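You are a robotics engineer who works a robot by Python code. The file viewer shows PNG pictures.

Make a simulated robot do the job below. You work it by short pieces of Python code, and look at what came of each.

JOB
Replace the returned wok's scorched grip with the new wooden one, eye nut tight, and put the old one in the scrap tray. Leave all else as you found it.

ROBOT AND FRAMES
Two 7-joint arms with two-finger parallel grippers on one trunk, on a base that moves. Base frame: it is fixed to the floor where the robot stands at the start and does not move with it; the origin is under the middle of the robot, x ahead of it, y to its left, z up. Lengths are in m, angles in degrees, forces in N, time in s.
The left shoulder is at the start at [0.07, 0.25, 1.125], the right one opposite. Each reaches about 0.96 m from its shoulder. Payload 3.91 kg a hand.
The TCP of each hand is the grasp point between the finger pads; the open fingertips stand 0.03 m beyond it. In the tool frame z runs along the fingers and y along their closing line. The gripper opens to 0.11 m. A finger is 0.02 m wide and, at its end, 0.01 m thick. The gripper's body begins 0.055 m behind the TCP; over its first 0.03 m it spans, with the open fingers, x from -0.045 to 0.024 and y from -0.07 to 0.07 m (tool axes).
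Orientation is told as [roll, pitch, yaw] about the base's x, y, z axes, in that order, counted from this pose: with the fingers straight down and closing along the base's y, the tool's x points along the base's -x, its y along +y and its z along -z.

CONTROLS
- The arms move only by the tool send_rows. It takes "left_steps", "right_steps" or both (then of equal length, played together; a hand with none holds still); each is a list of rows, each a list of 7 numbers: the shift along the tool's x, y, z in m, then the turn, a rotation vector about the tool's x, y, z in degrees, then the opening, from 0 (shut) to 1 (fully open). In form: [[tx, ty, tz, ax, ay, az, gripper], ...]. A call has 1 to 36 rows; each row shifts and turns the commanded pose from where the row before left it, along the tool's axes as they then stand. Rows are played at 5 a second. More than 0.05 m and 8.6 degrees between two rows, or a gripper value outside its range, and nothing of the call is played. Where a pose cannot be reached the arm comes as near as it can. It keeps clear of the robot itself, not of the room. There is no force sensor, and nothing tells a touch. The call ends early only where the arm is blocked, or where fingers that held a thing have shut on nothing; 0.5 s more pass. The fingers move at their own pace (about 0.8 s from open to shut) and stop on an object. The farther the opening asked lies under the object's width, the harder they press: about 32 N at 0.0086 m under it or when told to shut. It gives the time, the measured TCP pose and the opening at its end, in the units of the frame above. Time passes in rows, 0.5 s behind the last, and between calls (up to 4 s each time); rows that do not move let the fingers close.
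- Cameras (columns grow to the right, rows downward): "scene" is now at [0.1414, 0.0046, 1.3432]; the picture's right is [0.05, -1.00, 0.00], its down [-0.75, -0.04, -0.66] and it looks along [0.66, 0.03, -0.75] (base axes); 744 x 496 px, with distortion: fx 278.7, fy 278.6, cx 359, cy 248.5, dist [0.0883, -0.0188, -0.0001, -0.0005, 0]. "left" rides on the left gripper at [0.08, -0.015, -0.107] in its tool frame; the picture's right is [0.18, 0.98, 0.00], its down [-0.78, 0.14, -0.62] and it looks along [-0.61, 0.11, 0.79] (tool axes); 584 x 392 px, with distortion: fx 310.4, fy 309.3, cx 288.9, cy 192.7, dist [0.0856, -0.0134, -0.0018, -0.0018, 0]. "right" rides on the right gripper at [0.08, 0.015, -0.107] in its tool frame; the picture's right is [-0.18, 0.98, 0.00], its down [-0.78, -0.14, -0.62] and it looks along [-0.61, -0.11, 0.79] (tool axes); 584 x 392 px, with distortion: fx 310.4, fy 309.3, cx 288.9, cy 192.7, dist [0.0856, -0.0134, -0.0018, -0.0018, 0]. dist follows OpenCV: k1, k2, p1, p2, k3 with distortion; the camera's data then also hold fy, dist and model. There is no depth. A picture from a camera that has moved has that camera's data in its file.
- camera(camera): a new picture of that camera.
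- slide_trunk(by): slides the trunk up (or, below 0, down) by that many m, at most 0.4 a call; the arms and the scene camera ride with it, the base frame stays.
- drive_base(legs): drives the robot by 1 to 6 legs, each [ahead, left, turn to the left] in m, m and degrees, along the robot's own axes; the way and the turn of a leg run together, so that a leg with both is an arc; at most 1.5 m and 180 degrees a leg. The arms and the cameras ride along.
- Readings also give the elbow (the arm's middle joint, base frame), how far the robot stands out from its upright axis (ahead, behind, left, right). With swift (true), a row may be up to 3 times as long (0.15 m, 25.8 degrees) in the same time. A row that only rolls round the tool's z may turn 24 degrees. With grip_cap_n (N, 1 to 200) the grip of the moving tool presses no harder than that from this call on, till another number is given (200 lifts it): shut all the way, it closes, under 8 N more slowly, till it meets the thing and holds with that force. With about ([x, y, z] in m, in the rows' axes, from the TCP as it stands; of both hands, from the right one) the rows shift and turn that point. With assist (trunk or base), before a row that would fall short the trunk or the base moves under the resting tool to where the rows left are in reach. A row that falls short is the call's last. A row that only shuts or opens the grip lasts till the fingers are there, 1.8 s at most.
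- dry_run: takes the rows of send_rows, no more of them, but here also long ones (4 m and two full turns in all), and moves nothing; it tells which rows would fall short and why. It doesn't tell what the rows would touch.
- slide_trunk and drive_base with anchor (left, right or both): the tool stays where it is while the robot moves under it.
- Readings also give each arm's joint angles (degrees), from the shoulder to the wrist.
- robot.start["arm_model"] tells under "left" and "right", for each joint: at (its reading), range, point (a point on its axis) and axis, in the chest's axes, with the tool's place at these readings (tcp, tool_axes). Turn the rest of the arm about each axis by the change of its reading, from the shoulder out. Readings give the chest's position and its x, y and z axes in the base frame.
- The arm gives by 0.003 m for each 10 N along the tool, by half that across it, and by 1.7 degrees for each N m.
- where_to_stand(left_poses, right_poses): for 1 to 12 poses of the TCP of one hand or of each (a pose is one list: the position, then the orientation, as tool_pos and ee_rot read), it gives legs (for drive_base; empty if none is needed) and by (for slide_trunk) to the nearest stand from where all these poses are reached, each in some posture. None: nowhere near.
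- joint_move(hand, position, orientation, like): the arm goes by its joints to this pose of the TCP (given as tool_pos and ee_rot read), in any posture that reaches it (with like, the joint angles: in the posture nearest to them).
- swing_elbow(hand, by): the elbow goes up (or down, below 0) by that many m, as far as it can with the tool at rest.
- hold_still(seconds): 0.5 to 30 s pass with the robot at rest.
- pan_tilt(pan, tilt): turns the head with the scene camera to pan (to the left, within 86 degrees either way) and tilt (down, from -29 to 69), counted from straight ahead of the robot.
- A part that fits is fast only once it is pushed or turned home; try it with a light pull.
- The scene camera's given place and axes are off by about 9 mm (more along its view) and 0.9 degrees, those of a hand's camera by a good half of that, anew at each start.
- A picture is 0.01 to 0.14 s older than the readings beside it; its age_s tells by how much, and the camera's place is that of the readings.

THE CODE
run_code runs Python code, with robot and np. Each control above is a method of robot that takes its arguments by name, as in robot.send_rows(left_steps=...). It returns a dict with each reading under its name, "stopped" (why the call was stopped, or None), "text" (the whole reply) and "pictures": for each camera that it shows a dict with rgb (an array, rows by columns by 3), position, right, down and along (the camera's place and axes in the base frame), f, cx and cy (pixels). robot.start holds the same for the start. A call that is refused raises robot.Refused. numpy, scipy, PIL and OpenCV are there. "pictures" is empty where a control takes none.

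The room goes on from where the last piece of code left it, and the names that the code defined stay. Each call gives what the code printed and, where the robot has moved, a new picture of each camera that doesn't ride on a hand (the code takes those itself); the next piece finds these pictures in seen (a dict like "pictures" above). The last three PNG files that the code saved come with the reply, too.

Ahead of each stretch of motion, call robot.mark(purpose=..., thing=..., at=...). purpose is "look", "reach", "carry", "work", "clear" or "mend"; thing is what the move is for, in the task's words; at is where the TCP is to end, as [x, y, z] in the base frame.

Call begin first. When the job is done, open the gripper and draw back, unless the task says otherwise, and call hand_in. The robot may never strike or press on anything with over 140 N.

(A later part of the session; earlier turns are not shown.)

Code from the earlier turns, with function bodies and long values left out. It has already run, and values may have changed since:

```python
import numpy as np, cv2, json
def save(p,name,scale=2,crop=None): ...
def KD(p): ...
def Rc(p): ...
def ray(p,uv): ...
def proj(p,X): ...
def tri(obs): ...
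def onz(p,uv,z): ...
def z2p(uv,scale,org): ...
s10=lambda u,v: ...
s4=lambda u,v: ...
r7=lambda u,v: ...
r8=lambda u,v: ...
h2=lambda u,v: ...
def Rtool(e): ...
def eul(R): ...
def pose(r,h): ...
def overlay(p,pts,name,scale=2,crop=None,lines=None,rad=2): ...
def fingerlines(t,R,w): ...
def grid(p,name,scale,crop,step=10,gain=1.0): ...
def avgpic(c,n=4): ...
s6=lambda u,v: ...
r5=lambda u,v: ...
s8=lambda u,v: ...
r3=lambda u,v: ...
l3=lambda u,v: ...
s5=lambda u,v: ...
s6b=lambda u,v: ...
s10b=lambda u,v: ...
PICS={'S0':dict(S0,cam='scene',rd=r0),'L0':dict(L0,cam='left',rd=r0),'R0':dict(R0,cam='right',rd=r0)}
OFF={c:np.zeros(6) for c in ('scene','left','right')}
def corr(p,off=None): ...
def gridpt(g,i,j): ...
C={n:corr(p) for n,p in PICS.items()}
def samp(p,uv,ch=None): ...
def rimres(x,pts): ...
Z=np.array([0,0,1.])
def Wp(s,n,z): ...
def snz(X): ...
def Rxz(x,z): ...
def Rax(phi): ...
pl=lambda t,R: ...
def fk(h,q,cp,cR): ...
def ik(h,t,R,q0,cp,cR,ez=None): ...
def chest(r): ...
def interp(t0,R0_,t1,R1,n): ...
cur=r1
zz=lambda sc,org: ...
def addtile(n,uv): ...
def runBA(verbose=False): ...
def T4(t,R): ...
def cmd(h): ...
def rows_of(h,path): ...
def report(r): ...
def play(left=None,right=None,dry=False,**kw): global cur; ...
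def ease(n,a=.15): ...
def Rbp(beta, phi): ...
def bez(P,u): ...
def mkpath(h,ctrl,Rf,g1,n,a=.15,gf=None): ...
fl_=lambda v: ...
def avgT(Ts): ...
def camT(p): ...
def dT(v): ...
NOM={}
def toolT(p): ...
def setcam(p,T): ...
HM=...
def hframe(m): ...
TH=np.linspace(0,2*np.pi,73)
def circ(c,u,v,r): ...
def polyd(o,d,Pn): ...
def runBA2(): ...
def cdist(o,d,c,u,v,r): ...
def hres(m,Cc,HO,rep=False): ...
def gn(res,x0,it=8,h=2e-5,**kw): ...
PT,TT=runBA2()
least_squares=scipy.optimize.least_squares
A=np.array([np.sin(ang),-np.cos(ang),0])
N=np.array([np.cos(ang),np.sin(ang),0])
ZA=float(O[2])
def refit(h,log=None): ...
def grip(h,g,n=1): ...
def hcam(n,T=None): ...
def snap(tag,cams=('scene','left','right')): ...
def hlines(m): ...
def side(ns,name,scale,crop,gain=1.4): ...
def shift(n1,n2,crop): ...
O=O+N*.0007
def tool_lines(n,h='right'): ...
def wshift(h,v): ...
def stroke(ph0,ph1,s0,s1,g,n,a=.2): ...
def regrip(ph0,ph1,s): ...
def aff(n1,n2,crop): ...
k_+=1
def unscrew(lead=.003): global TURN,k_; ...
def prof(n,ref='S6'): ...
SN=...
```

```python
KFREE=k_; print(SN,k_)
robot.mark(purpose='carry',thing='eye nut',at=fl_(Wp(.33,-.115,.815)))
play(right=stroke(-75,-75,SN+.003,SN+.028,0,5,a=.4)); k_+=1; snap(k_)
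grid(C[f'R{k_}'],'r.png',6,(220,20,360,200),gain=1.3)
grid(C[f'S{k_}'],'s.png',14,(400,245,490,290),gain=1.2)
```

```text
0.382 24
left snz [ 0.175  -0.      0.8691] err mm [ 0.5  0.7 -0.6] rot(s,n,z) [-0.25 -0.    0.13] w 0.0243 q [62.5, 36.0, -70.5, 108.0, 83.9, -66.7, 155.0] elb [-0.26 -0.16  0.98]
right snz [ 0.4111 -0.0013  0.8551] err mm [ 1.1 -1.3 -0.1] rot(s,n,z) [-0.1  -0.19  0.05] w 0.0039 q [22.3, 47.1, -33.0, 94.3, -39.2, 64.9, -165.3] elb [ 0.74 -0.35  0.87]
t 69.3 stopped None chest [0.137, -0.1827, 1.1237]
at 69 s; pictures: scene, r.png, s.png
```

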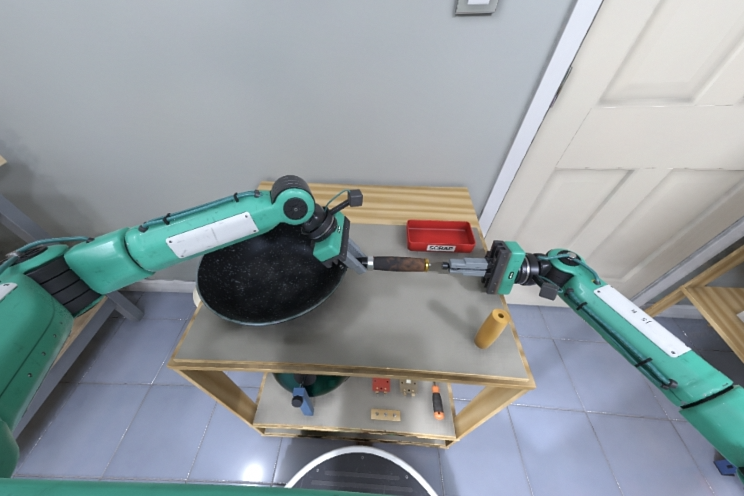

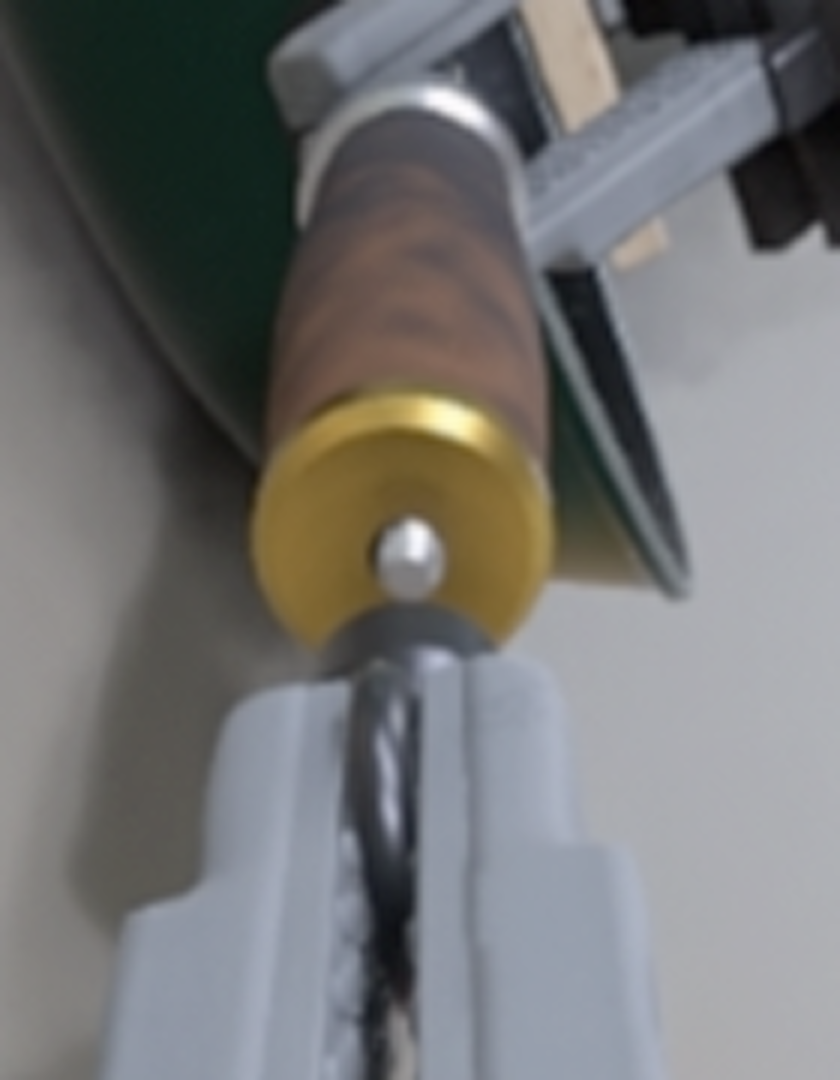

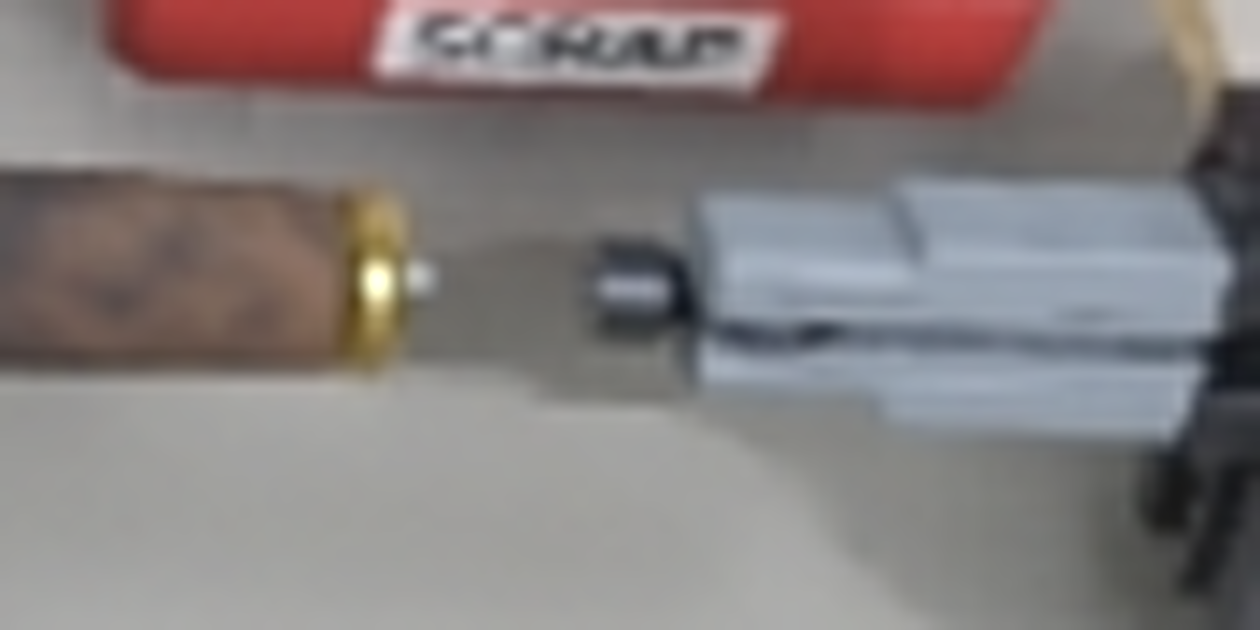

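```python
dS=zz(7,(360,295)); eR=zz(6,(0,0))
top=PT['newtop']
obT=[('S1',dS(*p)) for p in [(1049,165),(965,97),(1010,202),(928,130)]]+[('R1',eR(*p)) for p in [(1180,455),(1285,562),(1360,495),(1215,535)]]+[('R0',r8(*p)) for p in [(186,560),(280,632),(355,590)]]
obB=[('S1',dS(*p)) for p in [(803,325),(825,365),(860,379),(885,373)]]+[('R1',eR(*p)) for p in [(1365,220),(1410,235),(1440,280)]]+[('R0',r8(*p)) for p in [(385,150),(425,162),(455,200),(350,158)]]+[('S0',s6(*p)) for p in [(750,288),(720,275),(775,280)]]
ex,ey=np.array([1.,0,0]),np.array([0,1.,0])
def f(x): return [cdist(*ray(C[n],uv),top,ex,ey,x[0])*1000 for n,uv in obT]+[cdist(*ray(C[n],uv),np.array([top[0],top[1],x[1]]),ex,ey,x[2] if len(x)>2 else x[0])*1000 for n,uv in obB]
for x0 in ([.014,.77],[.014,.77,.014]):
    s_=least_squares(f,x0,x_scale=.001); print(s_.x,np.round(s_.fun,1))
```

```text
[0.014 0.775] [-0.4  0.1  0.6  0.  -0.3  0.2  0.6  0.2 -0.4 -0.3  0.3 -0.9  0.3  0.1 -0.5  0.3  0.6  0.2  0.1 -0.  -0.8 -0.2  0.4  0.1 -0.3]
[0.0141 0.7746 0.0138] [-0.5 -0.   0.5 -0.  -0.4  0.1  0.6  0.2 -0.5 -0.3  0.2 -0.8  0.3  0.1 -0.3  0.5  0.7  0.4  0.  -0.1 -0.7 -0.2  0.3 -0.  -0.1]
at 69 s; pictures: none, as the robot has not moved
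```

```python
ZM=.7735
def boxpts(lo,hi,d=.008):
    g=np.meshgrid(*[np.linspace(a,b,max(2,int((b-a)/d)+1)) for a,b in zip(lo,hi)]); return np.stack([v.ravel() for v in g],1)
def handpts(h,w):
    sg=1 if h=='right' else -1; yb=max(.062,w/2+.022)
    cam=boxpts((-.018,-.018,-.036),(.018,.018,.002))@NOM[h][:3,:3].T+NOM[h][:3,3]
    wr=np.array([[.05*np.cos(a),.05*np.sin(a),z] for a in TH[::6] for z in (-.13,-.15)]+[[.066*np.cos(a),.066*np.sin(a),z] for a in TH[::6] for z in (-.17,-.19,-.22)])
    return dict(fing=np.vstack([boxpts((-.01,w/2,.005),(.01,w/2+.01,.029),.005),boxpts((-.01,-w/2-.01,.005),(.01,-w/2,.029),.005),boxpts((-.01,w/2,-.055),(.01,w/2+.018,.005)),boxpts((-.01,-w/2-.018,-.055),(.01,-w/2,.005))]),
      body=boxpts((-.046,-yb,-.115),(.026,yb,-.055),.012),cam=cam,wrist=wr)
from scipy.spatial import cKDTree
OBS={'new':True,'grip':True,'nut':None,'cap':None}
def sdist(Pw):
    S=np.stack([(Pw-O)@A,(Pw-O)@N,Pw[:,2]],1); d={}
    def vc(c,r,z1): 
        a=np.hypot(S[:,0]-c[0],S[:,1]-c[1])-r; b=S[:,2]-z1; return np.where((a<0)&(b<0),np.maximum(a,b),np.hypot(np.maximum(a,0),np.maximum(b,0))).min()
    def bx(lo,hi): q=np.maximum(np.array(lo)-S,S-np.array(hi)); return (np.linalg.norm(np.maximum(q,0),axis=1)+np.minimum(q.max(1),0)).min()
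    if OBS['new']: d['new']=vc(snz(top),.016,.885)
    if OBS['nut'] is not None: d['nut']=vc(OBS['nut'],.014,ZM+.04)
    if OBS['cap'] is not None: d['cap']=vc(OBS['cap'],.015,ZM+.009)
    d['wok']=vc((0,0),.162,.865)
    d['handle']=(np.sqrt((S[:,0]-np.clip(S[:,0],.15,.325 if OBS['grip'] else .336))**2+S[:,1]**2+(S[:,2]-ZA)**2)-(.017 if OBS['grip'] else .003)).min()
    d['table']=bx((-.18,-.205,0),(.53,.23,ZM)); d['back']=bx((-.18,.215,0),(.53,.26,.89))
    d['tray']=min(bx((.304,.11,0),(.476,.115,.811)),bx((.304,.192,0),(.476,.197,.811)),bx((.304,.11,0),(.309,.197,.811)),bx((.471,.11,0),(.476,.197,.811)))
    t,R=cmd('left'); d['left']=cKDTree(np.vstack(list(handpts('left',.025).values()))@R.T+t).query(Pw)[0].min()
    return d
def check(path,w=None,held=None,lim=.03):
    best={}; q=np.array(cur['right_joint angles'],float)
    for i,(t,R,g) in enumerate(path):
        hp=handpts('right',w if w else g*.11)
        if held is not None: hp['held']=held
        hp={k:v@R.T+t for k,v in hp.items()}
        q,e=ik('right',t,R,q,*chest(cur)); p=fk('right',q,*chest(cur))[2]
        for k,v in list(hp.items())+[('fore',np.linspace(p[3],p[5],20))]:
            for o,dd in sdist(v).items():
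                dd-=.05*(k=='fore')
                if dd<best.get((k,o),(9,))[0]: best[(k,o)]=(round(float(dd),3),i)
    print('near:',{k:v for k,v in best.items() if v[0]<lim},'q',q.round(0),e.round(1))
NUT=(.32,-.13); tN=Wp(*NUT,ZM+.0448); RN=Rbp(90,-75)
pR=mkpath('right',[Wp(.40,-.01,.90),Wp(NUT[0],NUT[1]+.02,.90),Wp(*NUT,.87),tN+Z*.008],lambda u:Rbp(90*min(1,u/.92),-75),0,16)
nutpts=boxpts((-.013,-.009,.01),(.013,.009,.045),.005)
check(pR,.004,nutpts); play(right=pR,dry=True)
```

```text
near: {('fing', 'handle'): (0.026, 3), ('fing', 'table'): (0.024, 15), ('body', 'new'): (0.005, 6), ('body', 'table'): (0.014, 0), ('held', 'handle'): (0.01, 3), ('held', 'table'): (0.008, 15)} q [  58.   37.  -75.  127. -113.  101.  -80.] 0.0
right_steps 16 0.018943495352804814 7.158006362672331
every row is in reach
at 69 s; pictures: scene
```

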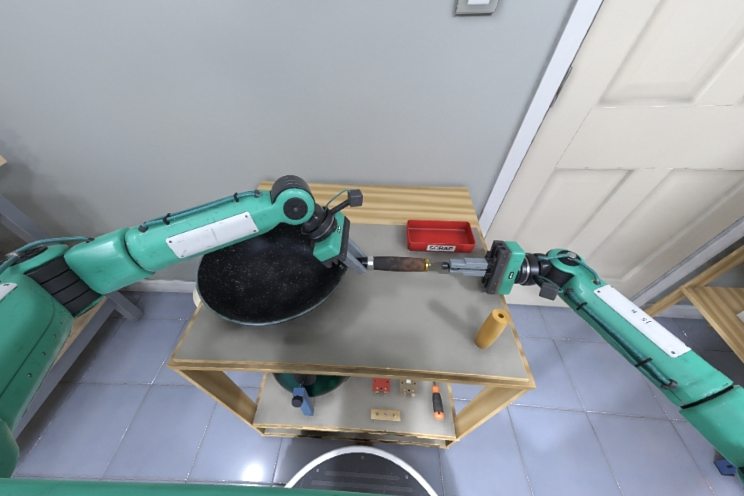

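```python
pR=mkpath('right',[Wp(.42,-.005,.93),Wp(.34,-.10,.94),Wp(*NUT,.89),tN+Z*.006],lambda u:Rbp(90*min(1,u/.8),-75),0,17)
check(pR,.004,nutpts); play(right=pR,dry=True)
```

```text
near: {('fing', 'table'): (0.022, 16), ('body', 'table'): (0.015, 0), ('held', 'handle'): (0.024, 0), ('held', 'table'): (0.006, 16)} q [  59.   37.  -76.  127. -113.  100.  -80.] 0.0
right_steps 17 0.017540916646326305 7.742914979757098
every row is in reach
at 69 s; pictures: scene
```

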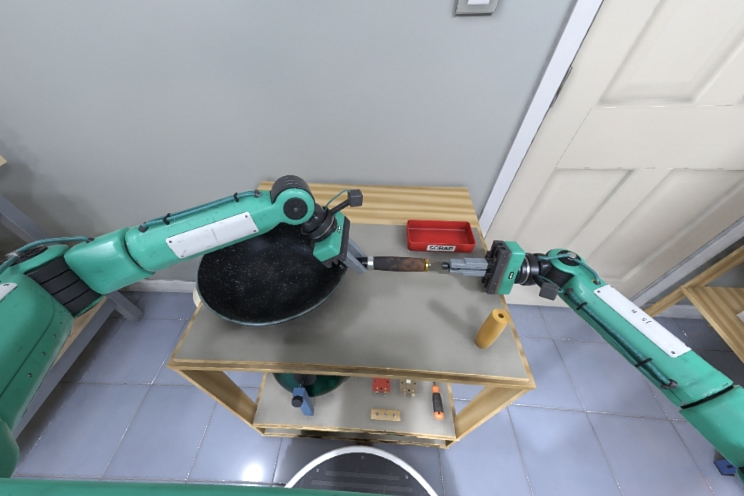

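```python
robot.mark(purpose='carry',thing='eye nut',at=fl_(tN))
play(right=pR+[(tN+Z*.003,RN,0),(tN+Z*.001,RN,0)]); k_+=1; snap(k_)
save(C[f'R{k_}'],'r.png',2)
grid(C[f'S{k_}'],'s.png',6,(340,240,540,400),gain=1.2)
print(snz(toolT(PICS[f'R{k_}'])[:3,3]))
```

```text
left snz [0.1749 0.0001 0.8691] err mm [ 0.4  0.8 -0.6] rot(s,n,z) [-0.16 -0.    0.19] w 0.0243 q [62.5, 36.0, -70.5, 108.0, 83.9, -66.7, 155.1] elb [-0.26 -0.17  0.98]
right snz [ 0.3188 -0.1308  0.8186] err mm [-1.2 -0.8 -0.7] rot(s,n,z) [-0.12 -0.07  0.  ] w 0.0039 q [63.7, 38.0, -82.1, 127.4, -111.7, 95.5, -78.1] elb [ 0.69 -0.17  0.98]
t 73.7 stopped None chest [0.1374, -0.1826, 1.1248]
[ 0.3193 -0.1306  0.8193]
at 74 s; pictures: scene, r.png, s.png
```

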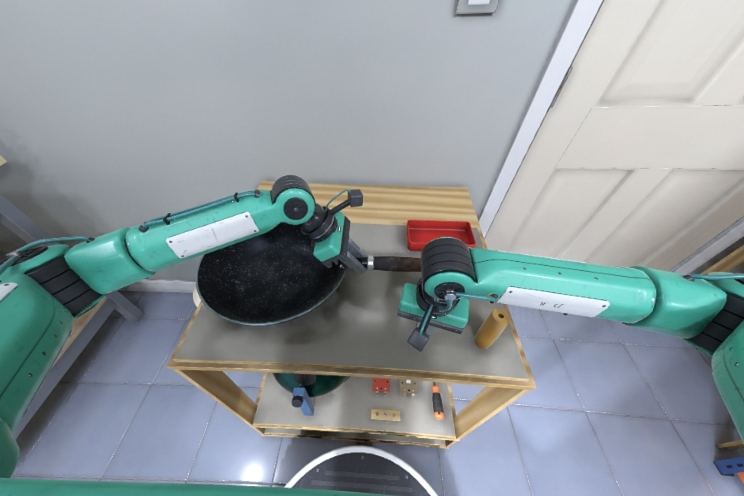

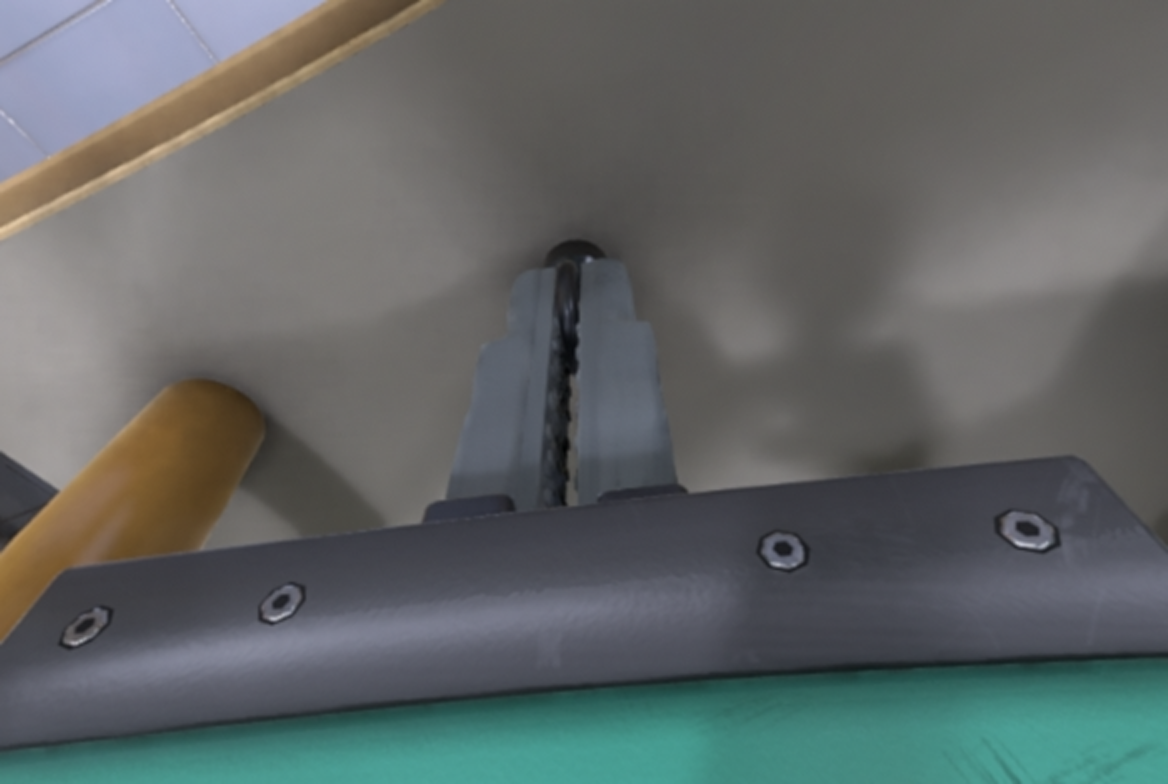

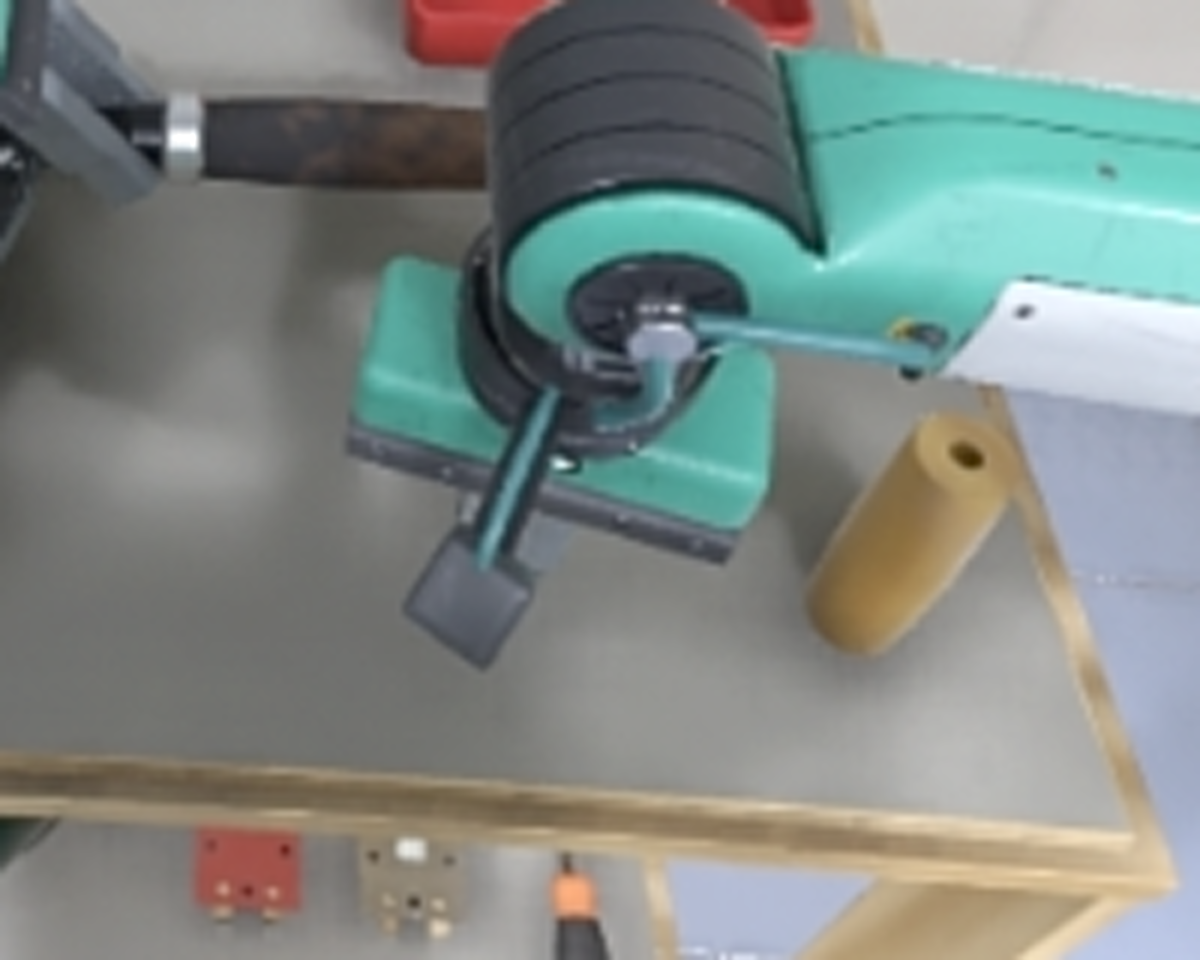

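```python
n=f'R{k_}'
obB2=[(n,h2(*p)) for p in [(180,382),(205,379),(235,389),(257,408),(265,428)]]
s_=least_squares(lambda x:[cdist(*ray(C[n],uv),np.array([top[0],top[1],x[0]]),ex_,ey,.014)*1000 for n,uv in obB2 for ex_ in [np.array([1.,0,0])]],[.774],x_scale=.001); print(s_.x,s_.fun)
play(right=[(tN-Z*.0005,RN,0),(tN-Z*.002,RN,0)]); k_+=1; snap(k_,('right',))
d_=aff(n,f'R{k_}',(70,180,145,235)); print(d_)
Xb=np.array([top[0],top[1],.776]); print('per mm',proj(C[n],Xb+Z*.001)-proj(C[n],Xb))
print('nut in hand',aff(n,f'R{k_}',(270,115,305,135)))
```

```text
[0.7741] [ 0.1928  0.3579  0.0291 -0.3776 -0.214 ]
left snz [0.1749 0.0001 0.8691] err mm [ 0.4  0.8 -0.6] rot(s,n,z) [-0.16 -0.    0.19] w 0.0243 q [62.5, 36.0, -70.5, 108.0, 83.9, -66.7, 155.0] elb [-0.26 -0.17  0.98]
right snz [ 0.3189 -0.1309  0.8186] err mm [-1.1 -0.9  2.3] rot(s,n,z) [-0.05 -0.19 -0.  ] w 0.0039 q [63.7, 38.0, -82.1, 127.5, -111.8, 95.5, -78.1] elb [ 0.69 -0.17  0.98]
t 74.3 stopped None chest [0.1372, -0.1827, 1.125]
[0.5145 0.0586]
per mm [[-0.8118  1.0899]]
nut in hand [-0.0067 -0.0161]
at 74 s; pictures: scene
```

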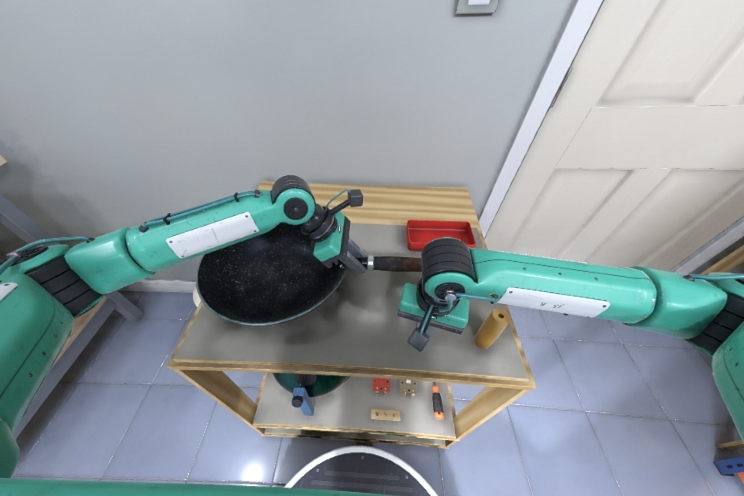

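```python
ZM=.7745; tN=Wp(*NUT,.8193)
robot.mark(purpose='clear',thing='eye nut',at=fl_(tN+Z*.05))
KNH=k_-1
play(right=[(tN,RN,0),(tN,RN,.25)]); k_+=1; snap(k_,('right',)); KNUT=k_
side([f'R{KNH}',f'R{k_}'],'r.png',6,(235,100,345,200),1.8)
OBS['nut']=NUT
pR=mkpath('right',[Wp(*NUT,.90),Wp(.34,-.09,.95),Wp(.43,0,.90),Wp(.385,0,ZA)],lambda u:Rbp(90*(1-np.clip((u-.1)/.9,0,1)),-75*(1-np.clip((u-.1)/.9,0,1))),.42,19)
check(pR)
```

```text
left snz [0.1749 0.0001 0.8691] err mm [ 0.4  0.8 -0.6] rot(s,n,z) [-0.16 -0.    0.19] w 0.0243 q [62.5, 36.0, -70.5, 108.1, 83.9, -66.7, 155.1] elb [-0.26 -0.17  0.98]
right snz [ 0.3191 -0.131   0.8186] err mm [-0.9 -1.  -0.7] rot(s,n,z) [-0.22 -0.04  0.  ] w 0.0273 q [63.8, 38.0, -82.1, 127.5, -111.7, 95.7, -78.0] elb [ 0.69 -0.17  0.98]
t 75.0 stopped None chest [0.1375, -0.1826, 1.1247]
near: {('fing', 'nut'): (-0.0, 0), ('fing', 'handle'): (0.022, 18), ('fing', 'table'): (0.019, 0), ('body', 'new'): (0.029, 9), ('wrist', 'table'): (0.029, 18)} q [ 28.  49. -43.  95. -34.  59. -94.] 0.0
at 75 s; pictures: scene, r.png
```

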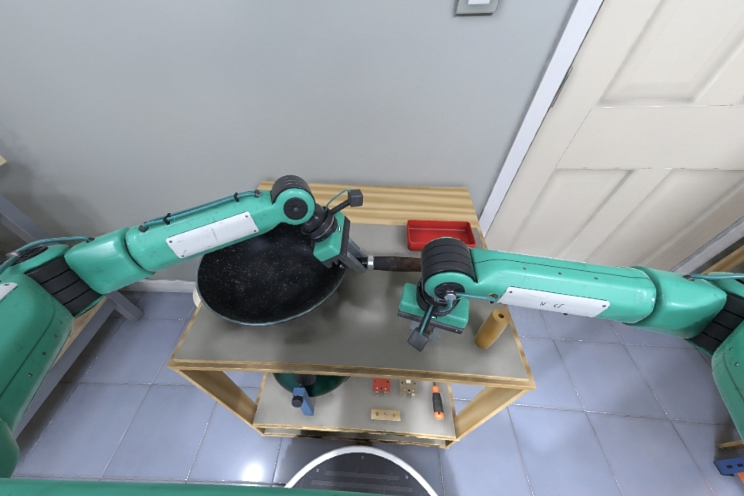

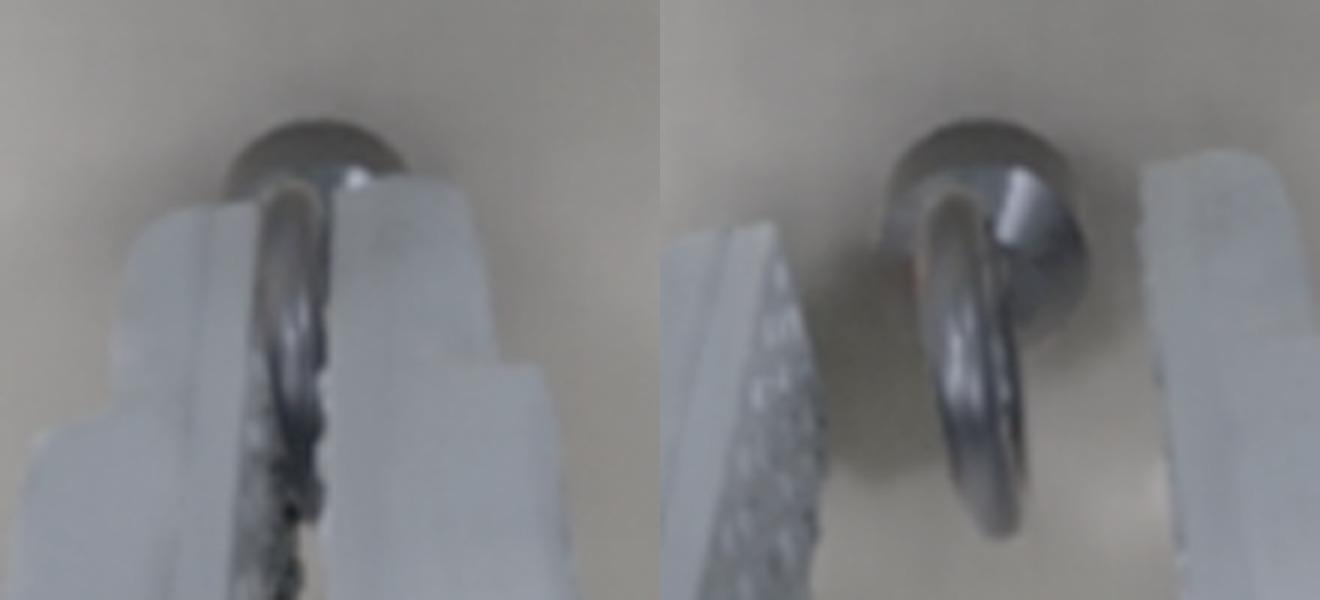

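```python
pR=mkpath('right',[Wp(*NUT,.92),Wp(.33,-.11,.95),Wp(.43,0,.90),Wp(.378,0,ZA)],lambda u:Rbp(90*(1-np.clip((u-.1)/.9,0,1)),-75*(1-np.clip((u-.1)/.9,0,1))),.42,20)
check(pR)
if play(right=pR,dry=True):
    robot.mark(purpose='reach',thing='brass end cap',at=fl_(Wp(.356,0,ZA)))
    play(right=pR); k_+=1; snap(k_)
    overlay(C[f'R{k_}'],None,'r.png',6,(200,30,380,200),hlines(HM)[:5])
    grid(C[f'S{k_}'],'s.png',8,(380,235,520,365),gain=1.2)
```

```text
near: {('fing', 'nut'): (-0.0, 0), ('fing', 'handle'): (0.016, 19), ('fing', 'table'): (0.02, 0), ('body', 'new'): (0.026, 11), ('wrist', 'table'): (0.023, 19)} q [ 28.  48. -43.  95. -35.  59. -94.] 0.0
right_steps 20 0.017972815102237274 7.655728764589068
every row is in reach
left snz [0.1748 0.     0.8691] err mm [ 0.3  0.7 -0.6] rot(s,n,z) [-0.16 -0.    0.19] w 0.0243 q [62.5, 36.0, -70.5, 108.0, 83.9, -66.7, 154.9] elb [-0.26 -0.17  0.98]
right snz [0.3772 0.0001 0.8539] err mm [-0.8  0.1 -1.3] rot(s,n,z) [-0.39 -0.1  -0.2 ] w 0.0451 q [28.4, 49.0, -44.1, 95.7, -33.9, 58.0, -93.9] elb [ 0.75 -0.33  0.89]
t 79.3 stopped None chest [0.1374, -0.1829, 1.1251]
at 79 s; pictures: scene, r.png, s.png
```

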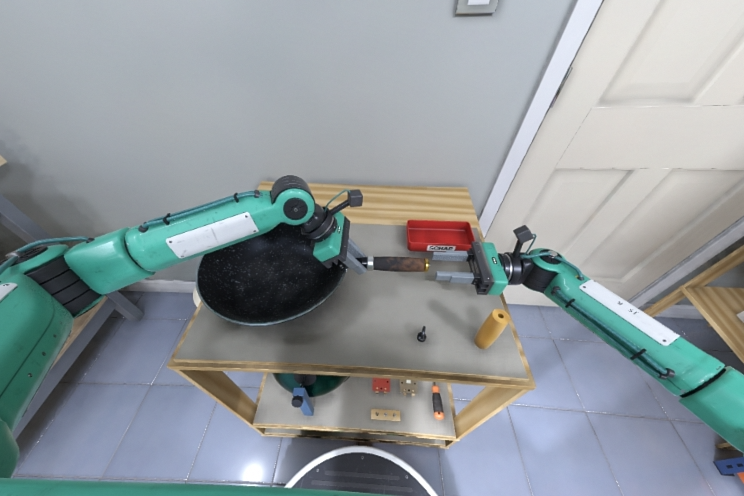

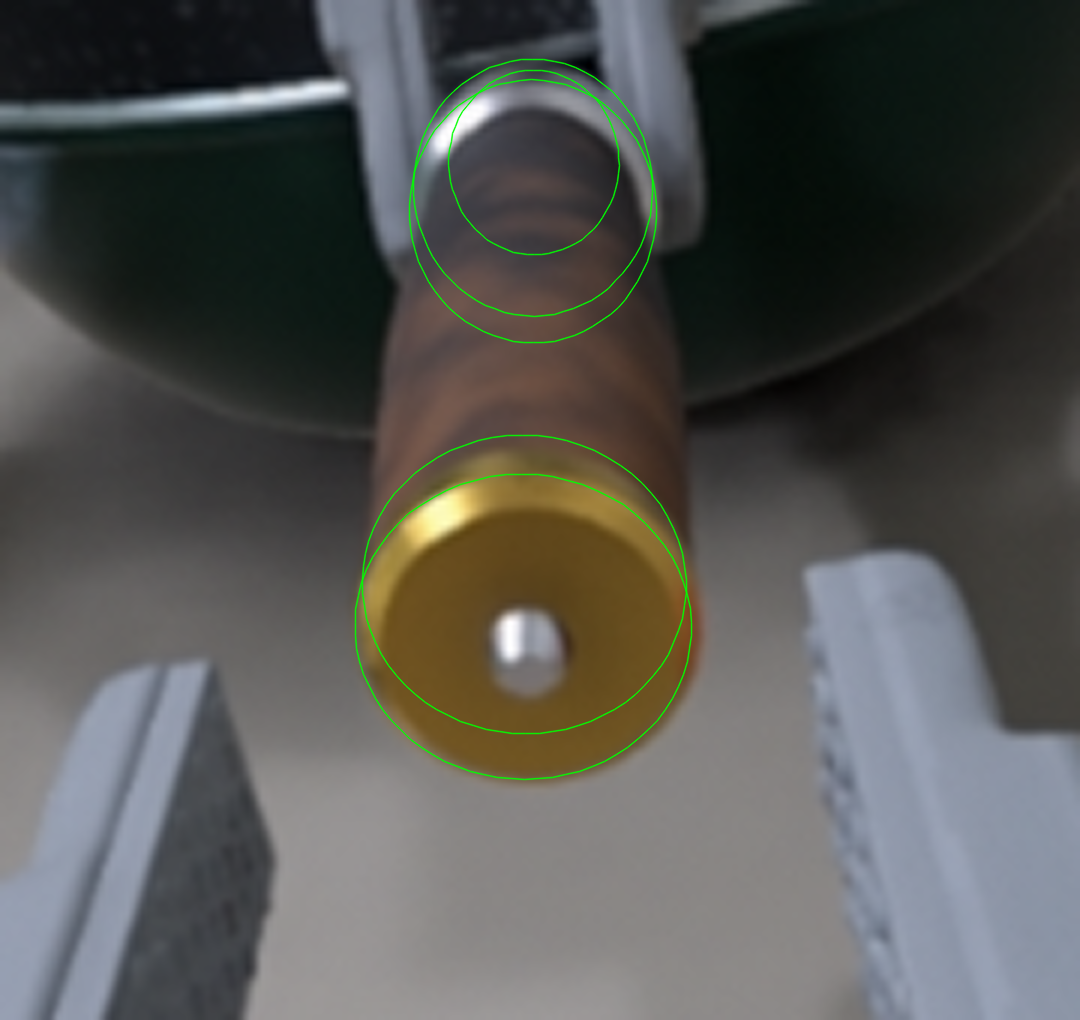

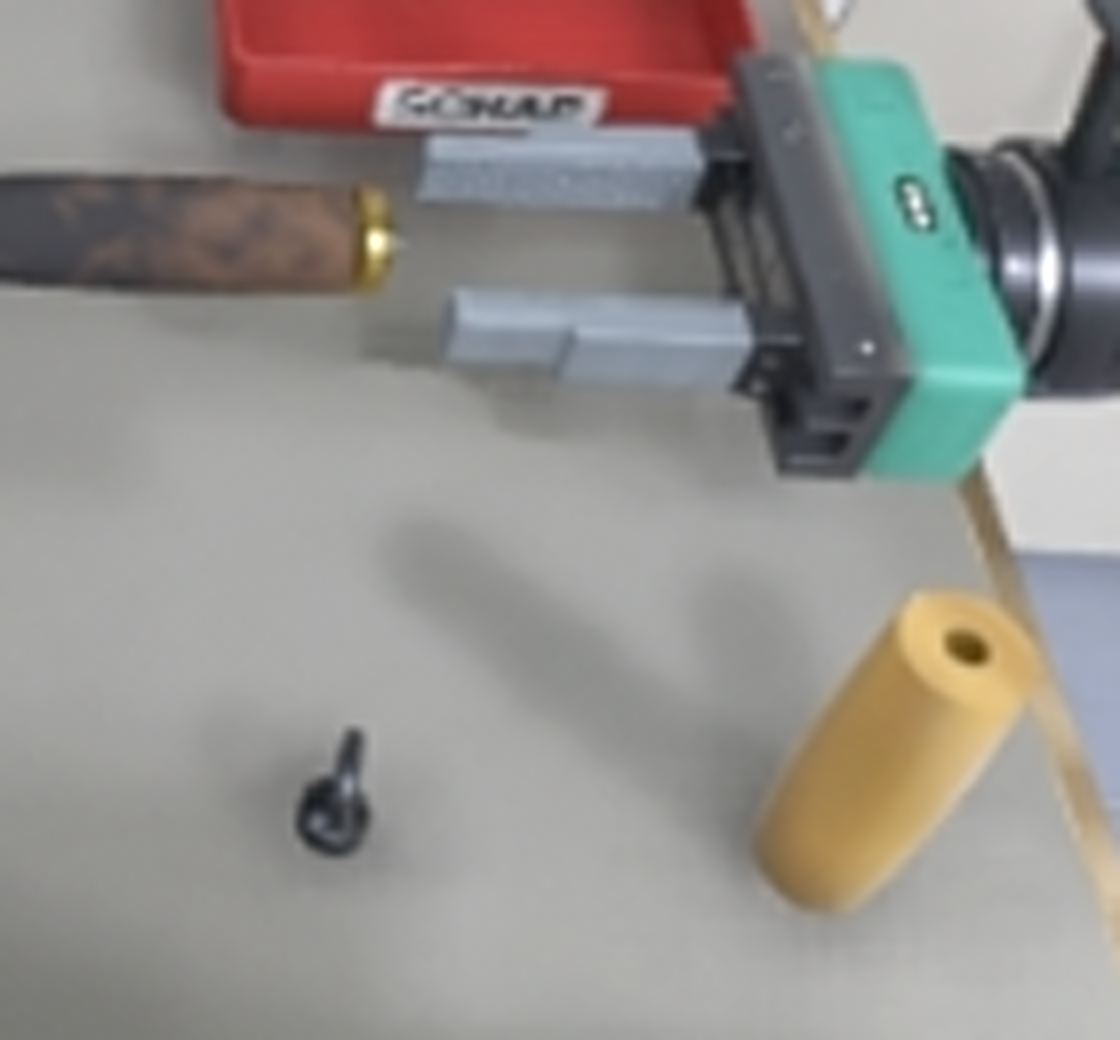

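```python
TC=setcam(PICS['R0'],NOM['right']@dT(OFF['right']))
def intool(uv,z): o,d=ray(TC,uv); return o+d*(z-o[2])/d[2]
r6=zz(6,(200,30))
cc=intool(r6(532,645),.044); rt=intool(r6(529,668),.039); print(cc,rt)
KCAPPRE=k_
tC=Wp(.356,cc[1],ZA)
play(right=mkpath('right',[tC],Rax(0),.36,4,a=.4)); k_+=1; snap(k_)
grid(C[f'R{k_}'],'r.png',6,(200,60,380,220),gain=1.3)
grid(C[f'S{k_}'],'s.png',16,(400,245,470,290),gain=1.2)
```

```text
[-0.0012  0.0002  0.044 ] [-0.0007  0.      0.039 ]
left snz [0.1748 0.     0.8691] err mm [ 0.3  0.7 -0.6] rot(s,n,z) [-0.16 -0.    0.19] w 0.0243 q [62.5, 36.0, -70.5, 108.0, 83.9, -66.7, 154.9] elb [-0.26 -0.17  0.98]
right snz [0.3562 0.0002 0.8559] err mm [0.2 0.  0.7] rot(s,n,z) [0.  0.  0.1] w 0.0391 q [29.1, 47.1, -45.0, 96.6, -35.5, 55.8, -93.1] elb [ 0.74 -0.32  0.88]
t 80.6 stopped None chest [0.1374, -0.1829, 1.1251]
at 81 s; pictures: scene, r.png, s.png
```

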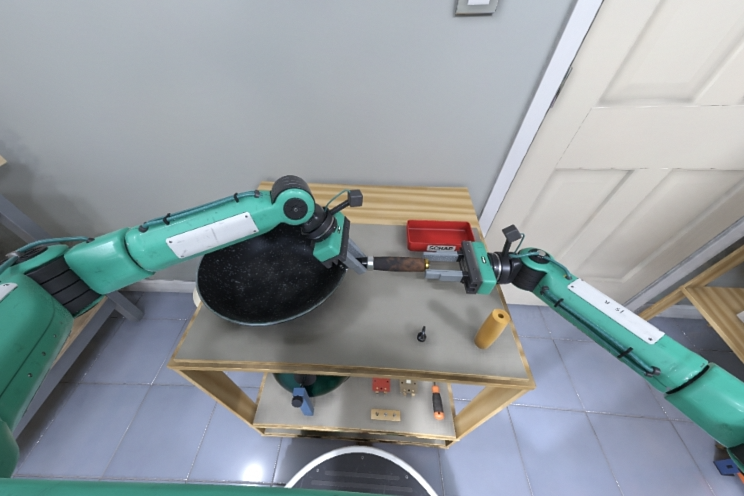

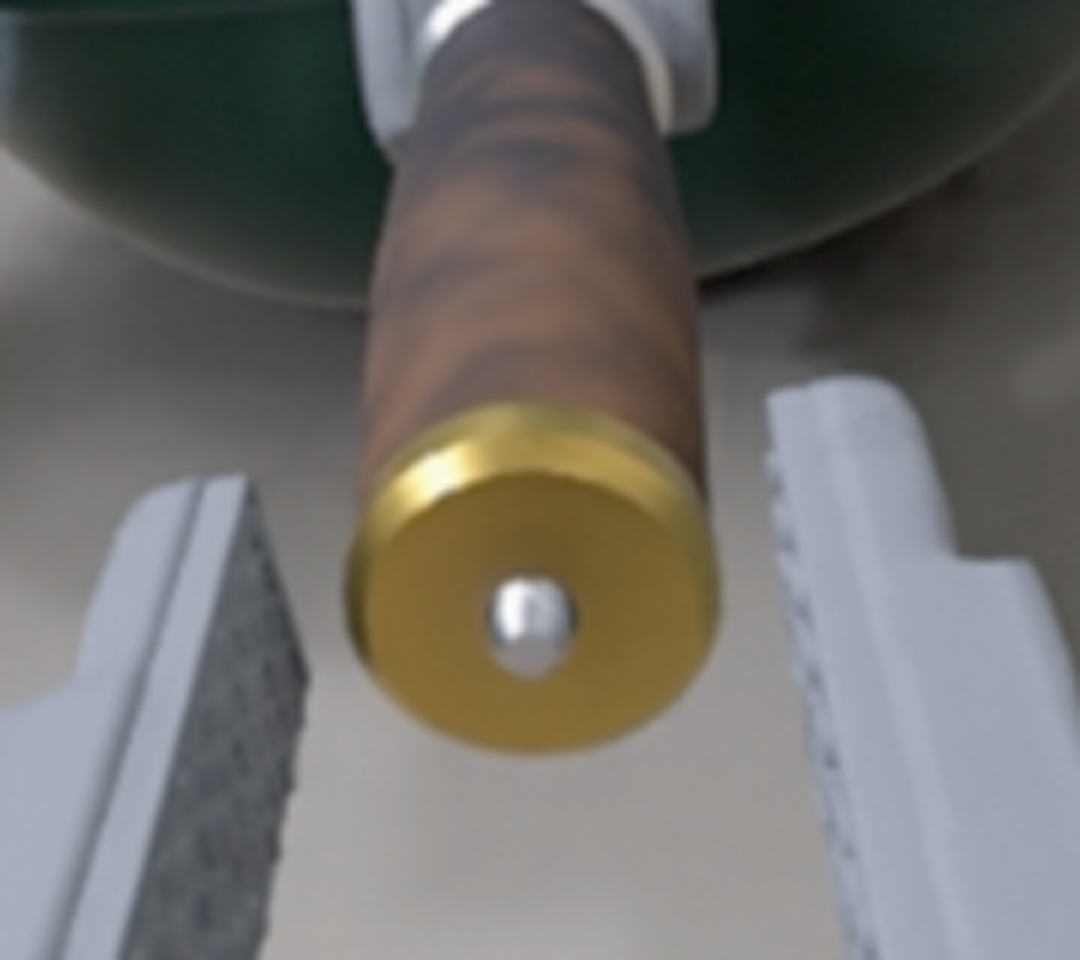

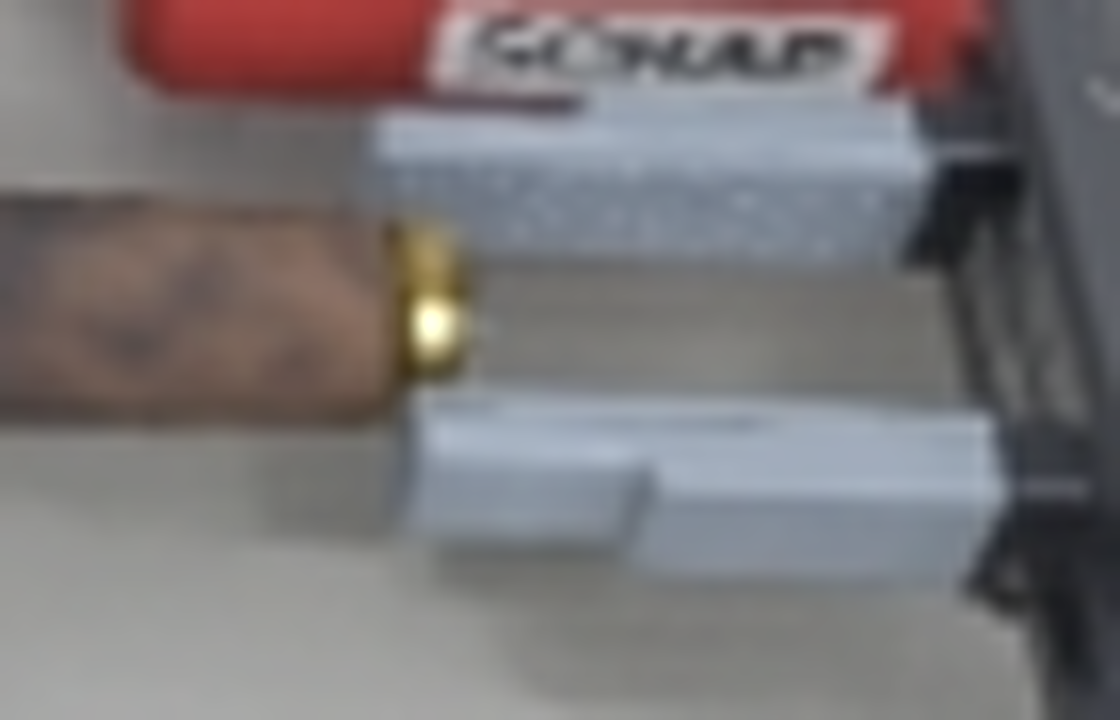

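```python
KCAPOPEN=k_
play(right=grip('right',0),grip_cap_n=16); k_+=1; snap(k_); KCAPHELD=k_
CAP=(.245,-.115)
if .026<cur['right_width']<.031:
    robot.mark(purpose='carry',thing='brass end cap',at=fl_(Wp(*CAP,ZM+.031)))
    play(right=mkpath('right',[tC+A*.028],Rax(0),0,6,a=.4)); k_+=1; snap(k_)
side([f'R{KCAPHELD}',f'R{k_}'],'r.png',5,(220,40,360,220),1.3)
side([f'S{KCAPHELD}',f'S{k_}'],'s.png',12,(360,245,470,290),1.2)
print(aff(f'L{KCAPOPEN}',f'L{k_}',(255,20,345,90)))
```

```text
left snz [0.1749 0.     0.869 ] err mm [ 0.4  0.7 -0.7] rot(s,n,z) [-0.25  0.1   0.13] w 0.0243 q [62.5, 36.0, -70.6, 108.0, 83.9, -66.7, 154.9] elb [-0.26 -0.17  0.98]
right snz [0.3567 0.0001 0.8555] err mm [ 0.7 -0.1  0.3] rot(s,n,z) [-0.01  0.2   0.  ] w 0.0293 q [29.0, 47.1, -45.0, 96.5, -35.4, 55.9, -93.2] elb [ 0.74 -0.32  0.88]
t 81.4 stopped None chest [0.1374, -0.183, 1.1251]
left snz [0.1748 0.0004 0.8691] err mm [ 0.3  1.1 -0.6] rot(s,n,z) [-0.16 -0.1   0.19] w 0.0243 q [62.5, 36.0, -70.5, 108.0, 83.9, -66.7, 155.0] elb [-0.26 -0.17  0.98]
right snz [ 0.3842 -0.0003  0.8554] err mm [ 0.2 -0.5  0.2] rot(s,n,z) [-0.04  0.09  0.  ] w 0.0292 q [27.8, 49.2, -43.2, 95.5, -33.7, 58.9, -94.4] elb [ 0.75 -0.33  0.89]
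t 83.0 stopped None chest [0.1375, -0.183, 1.1251]
[ 0.0609 -0.5365]
at 83 s; pictures: scene, r.png, s.png
```

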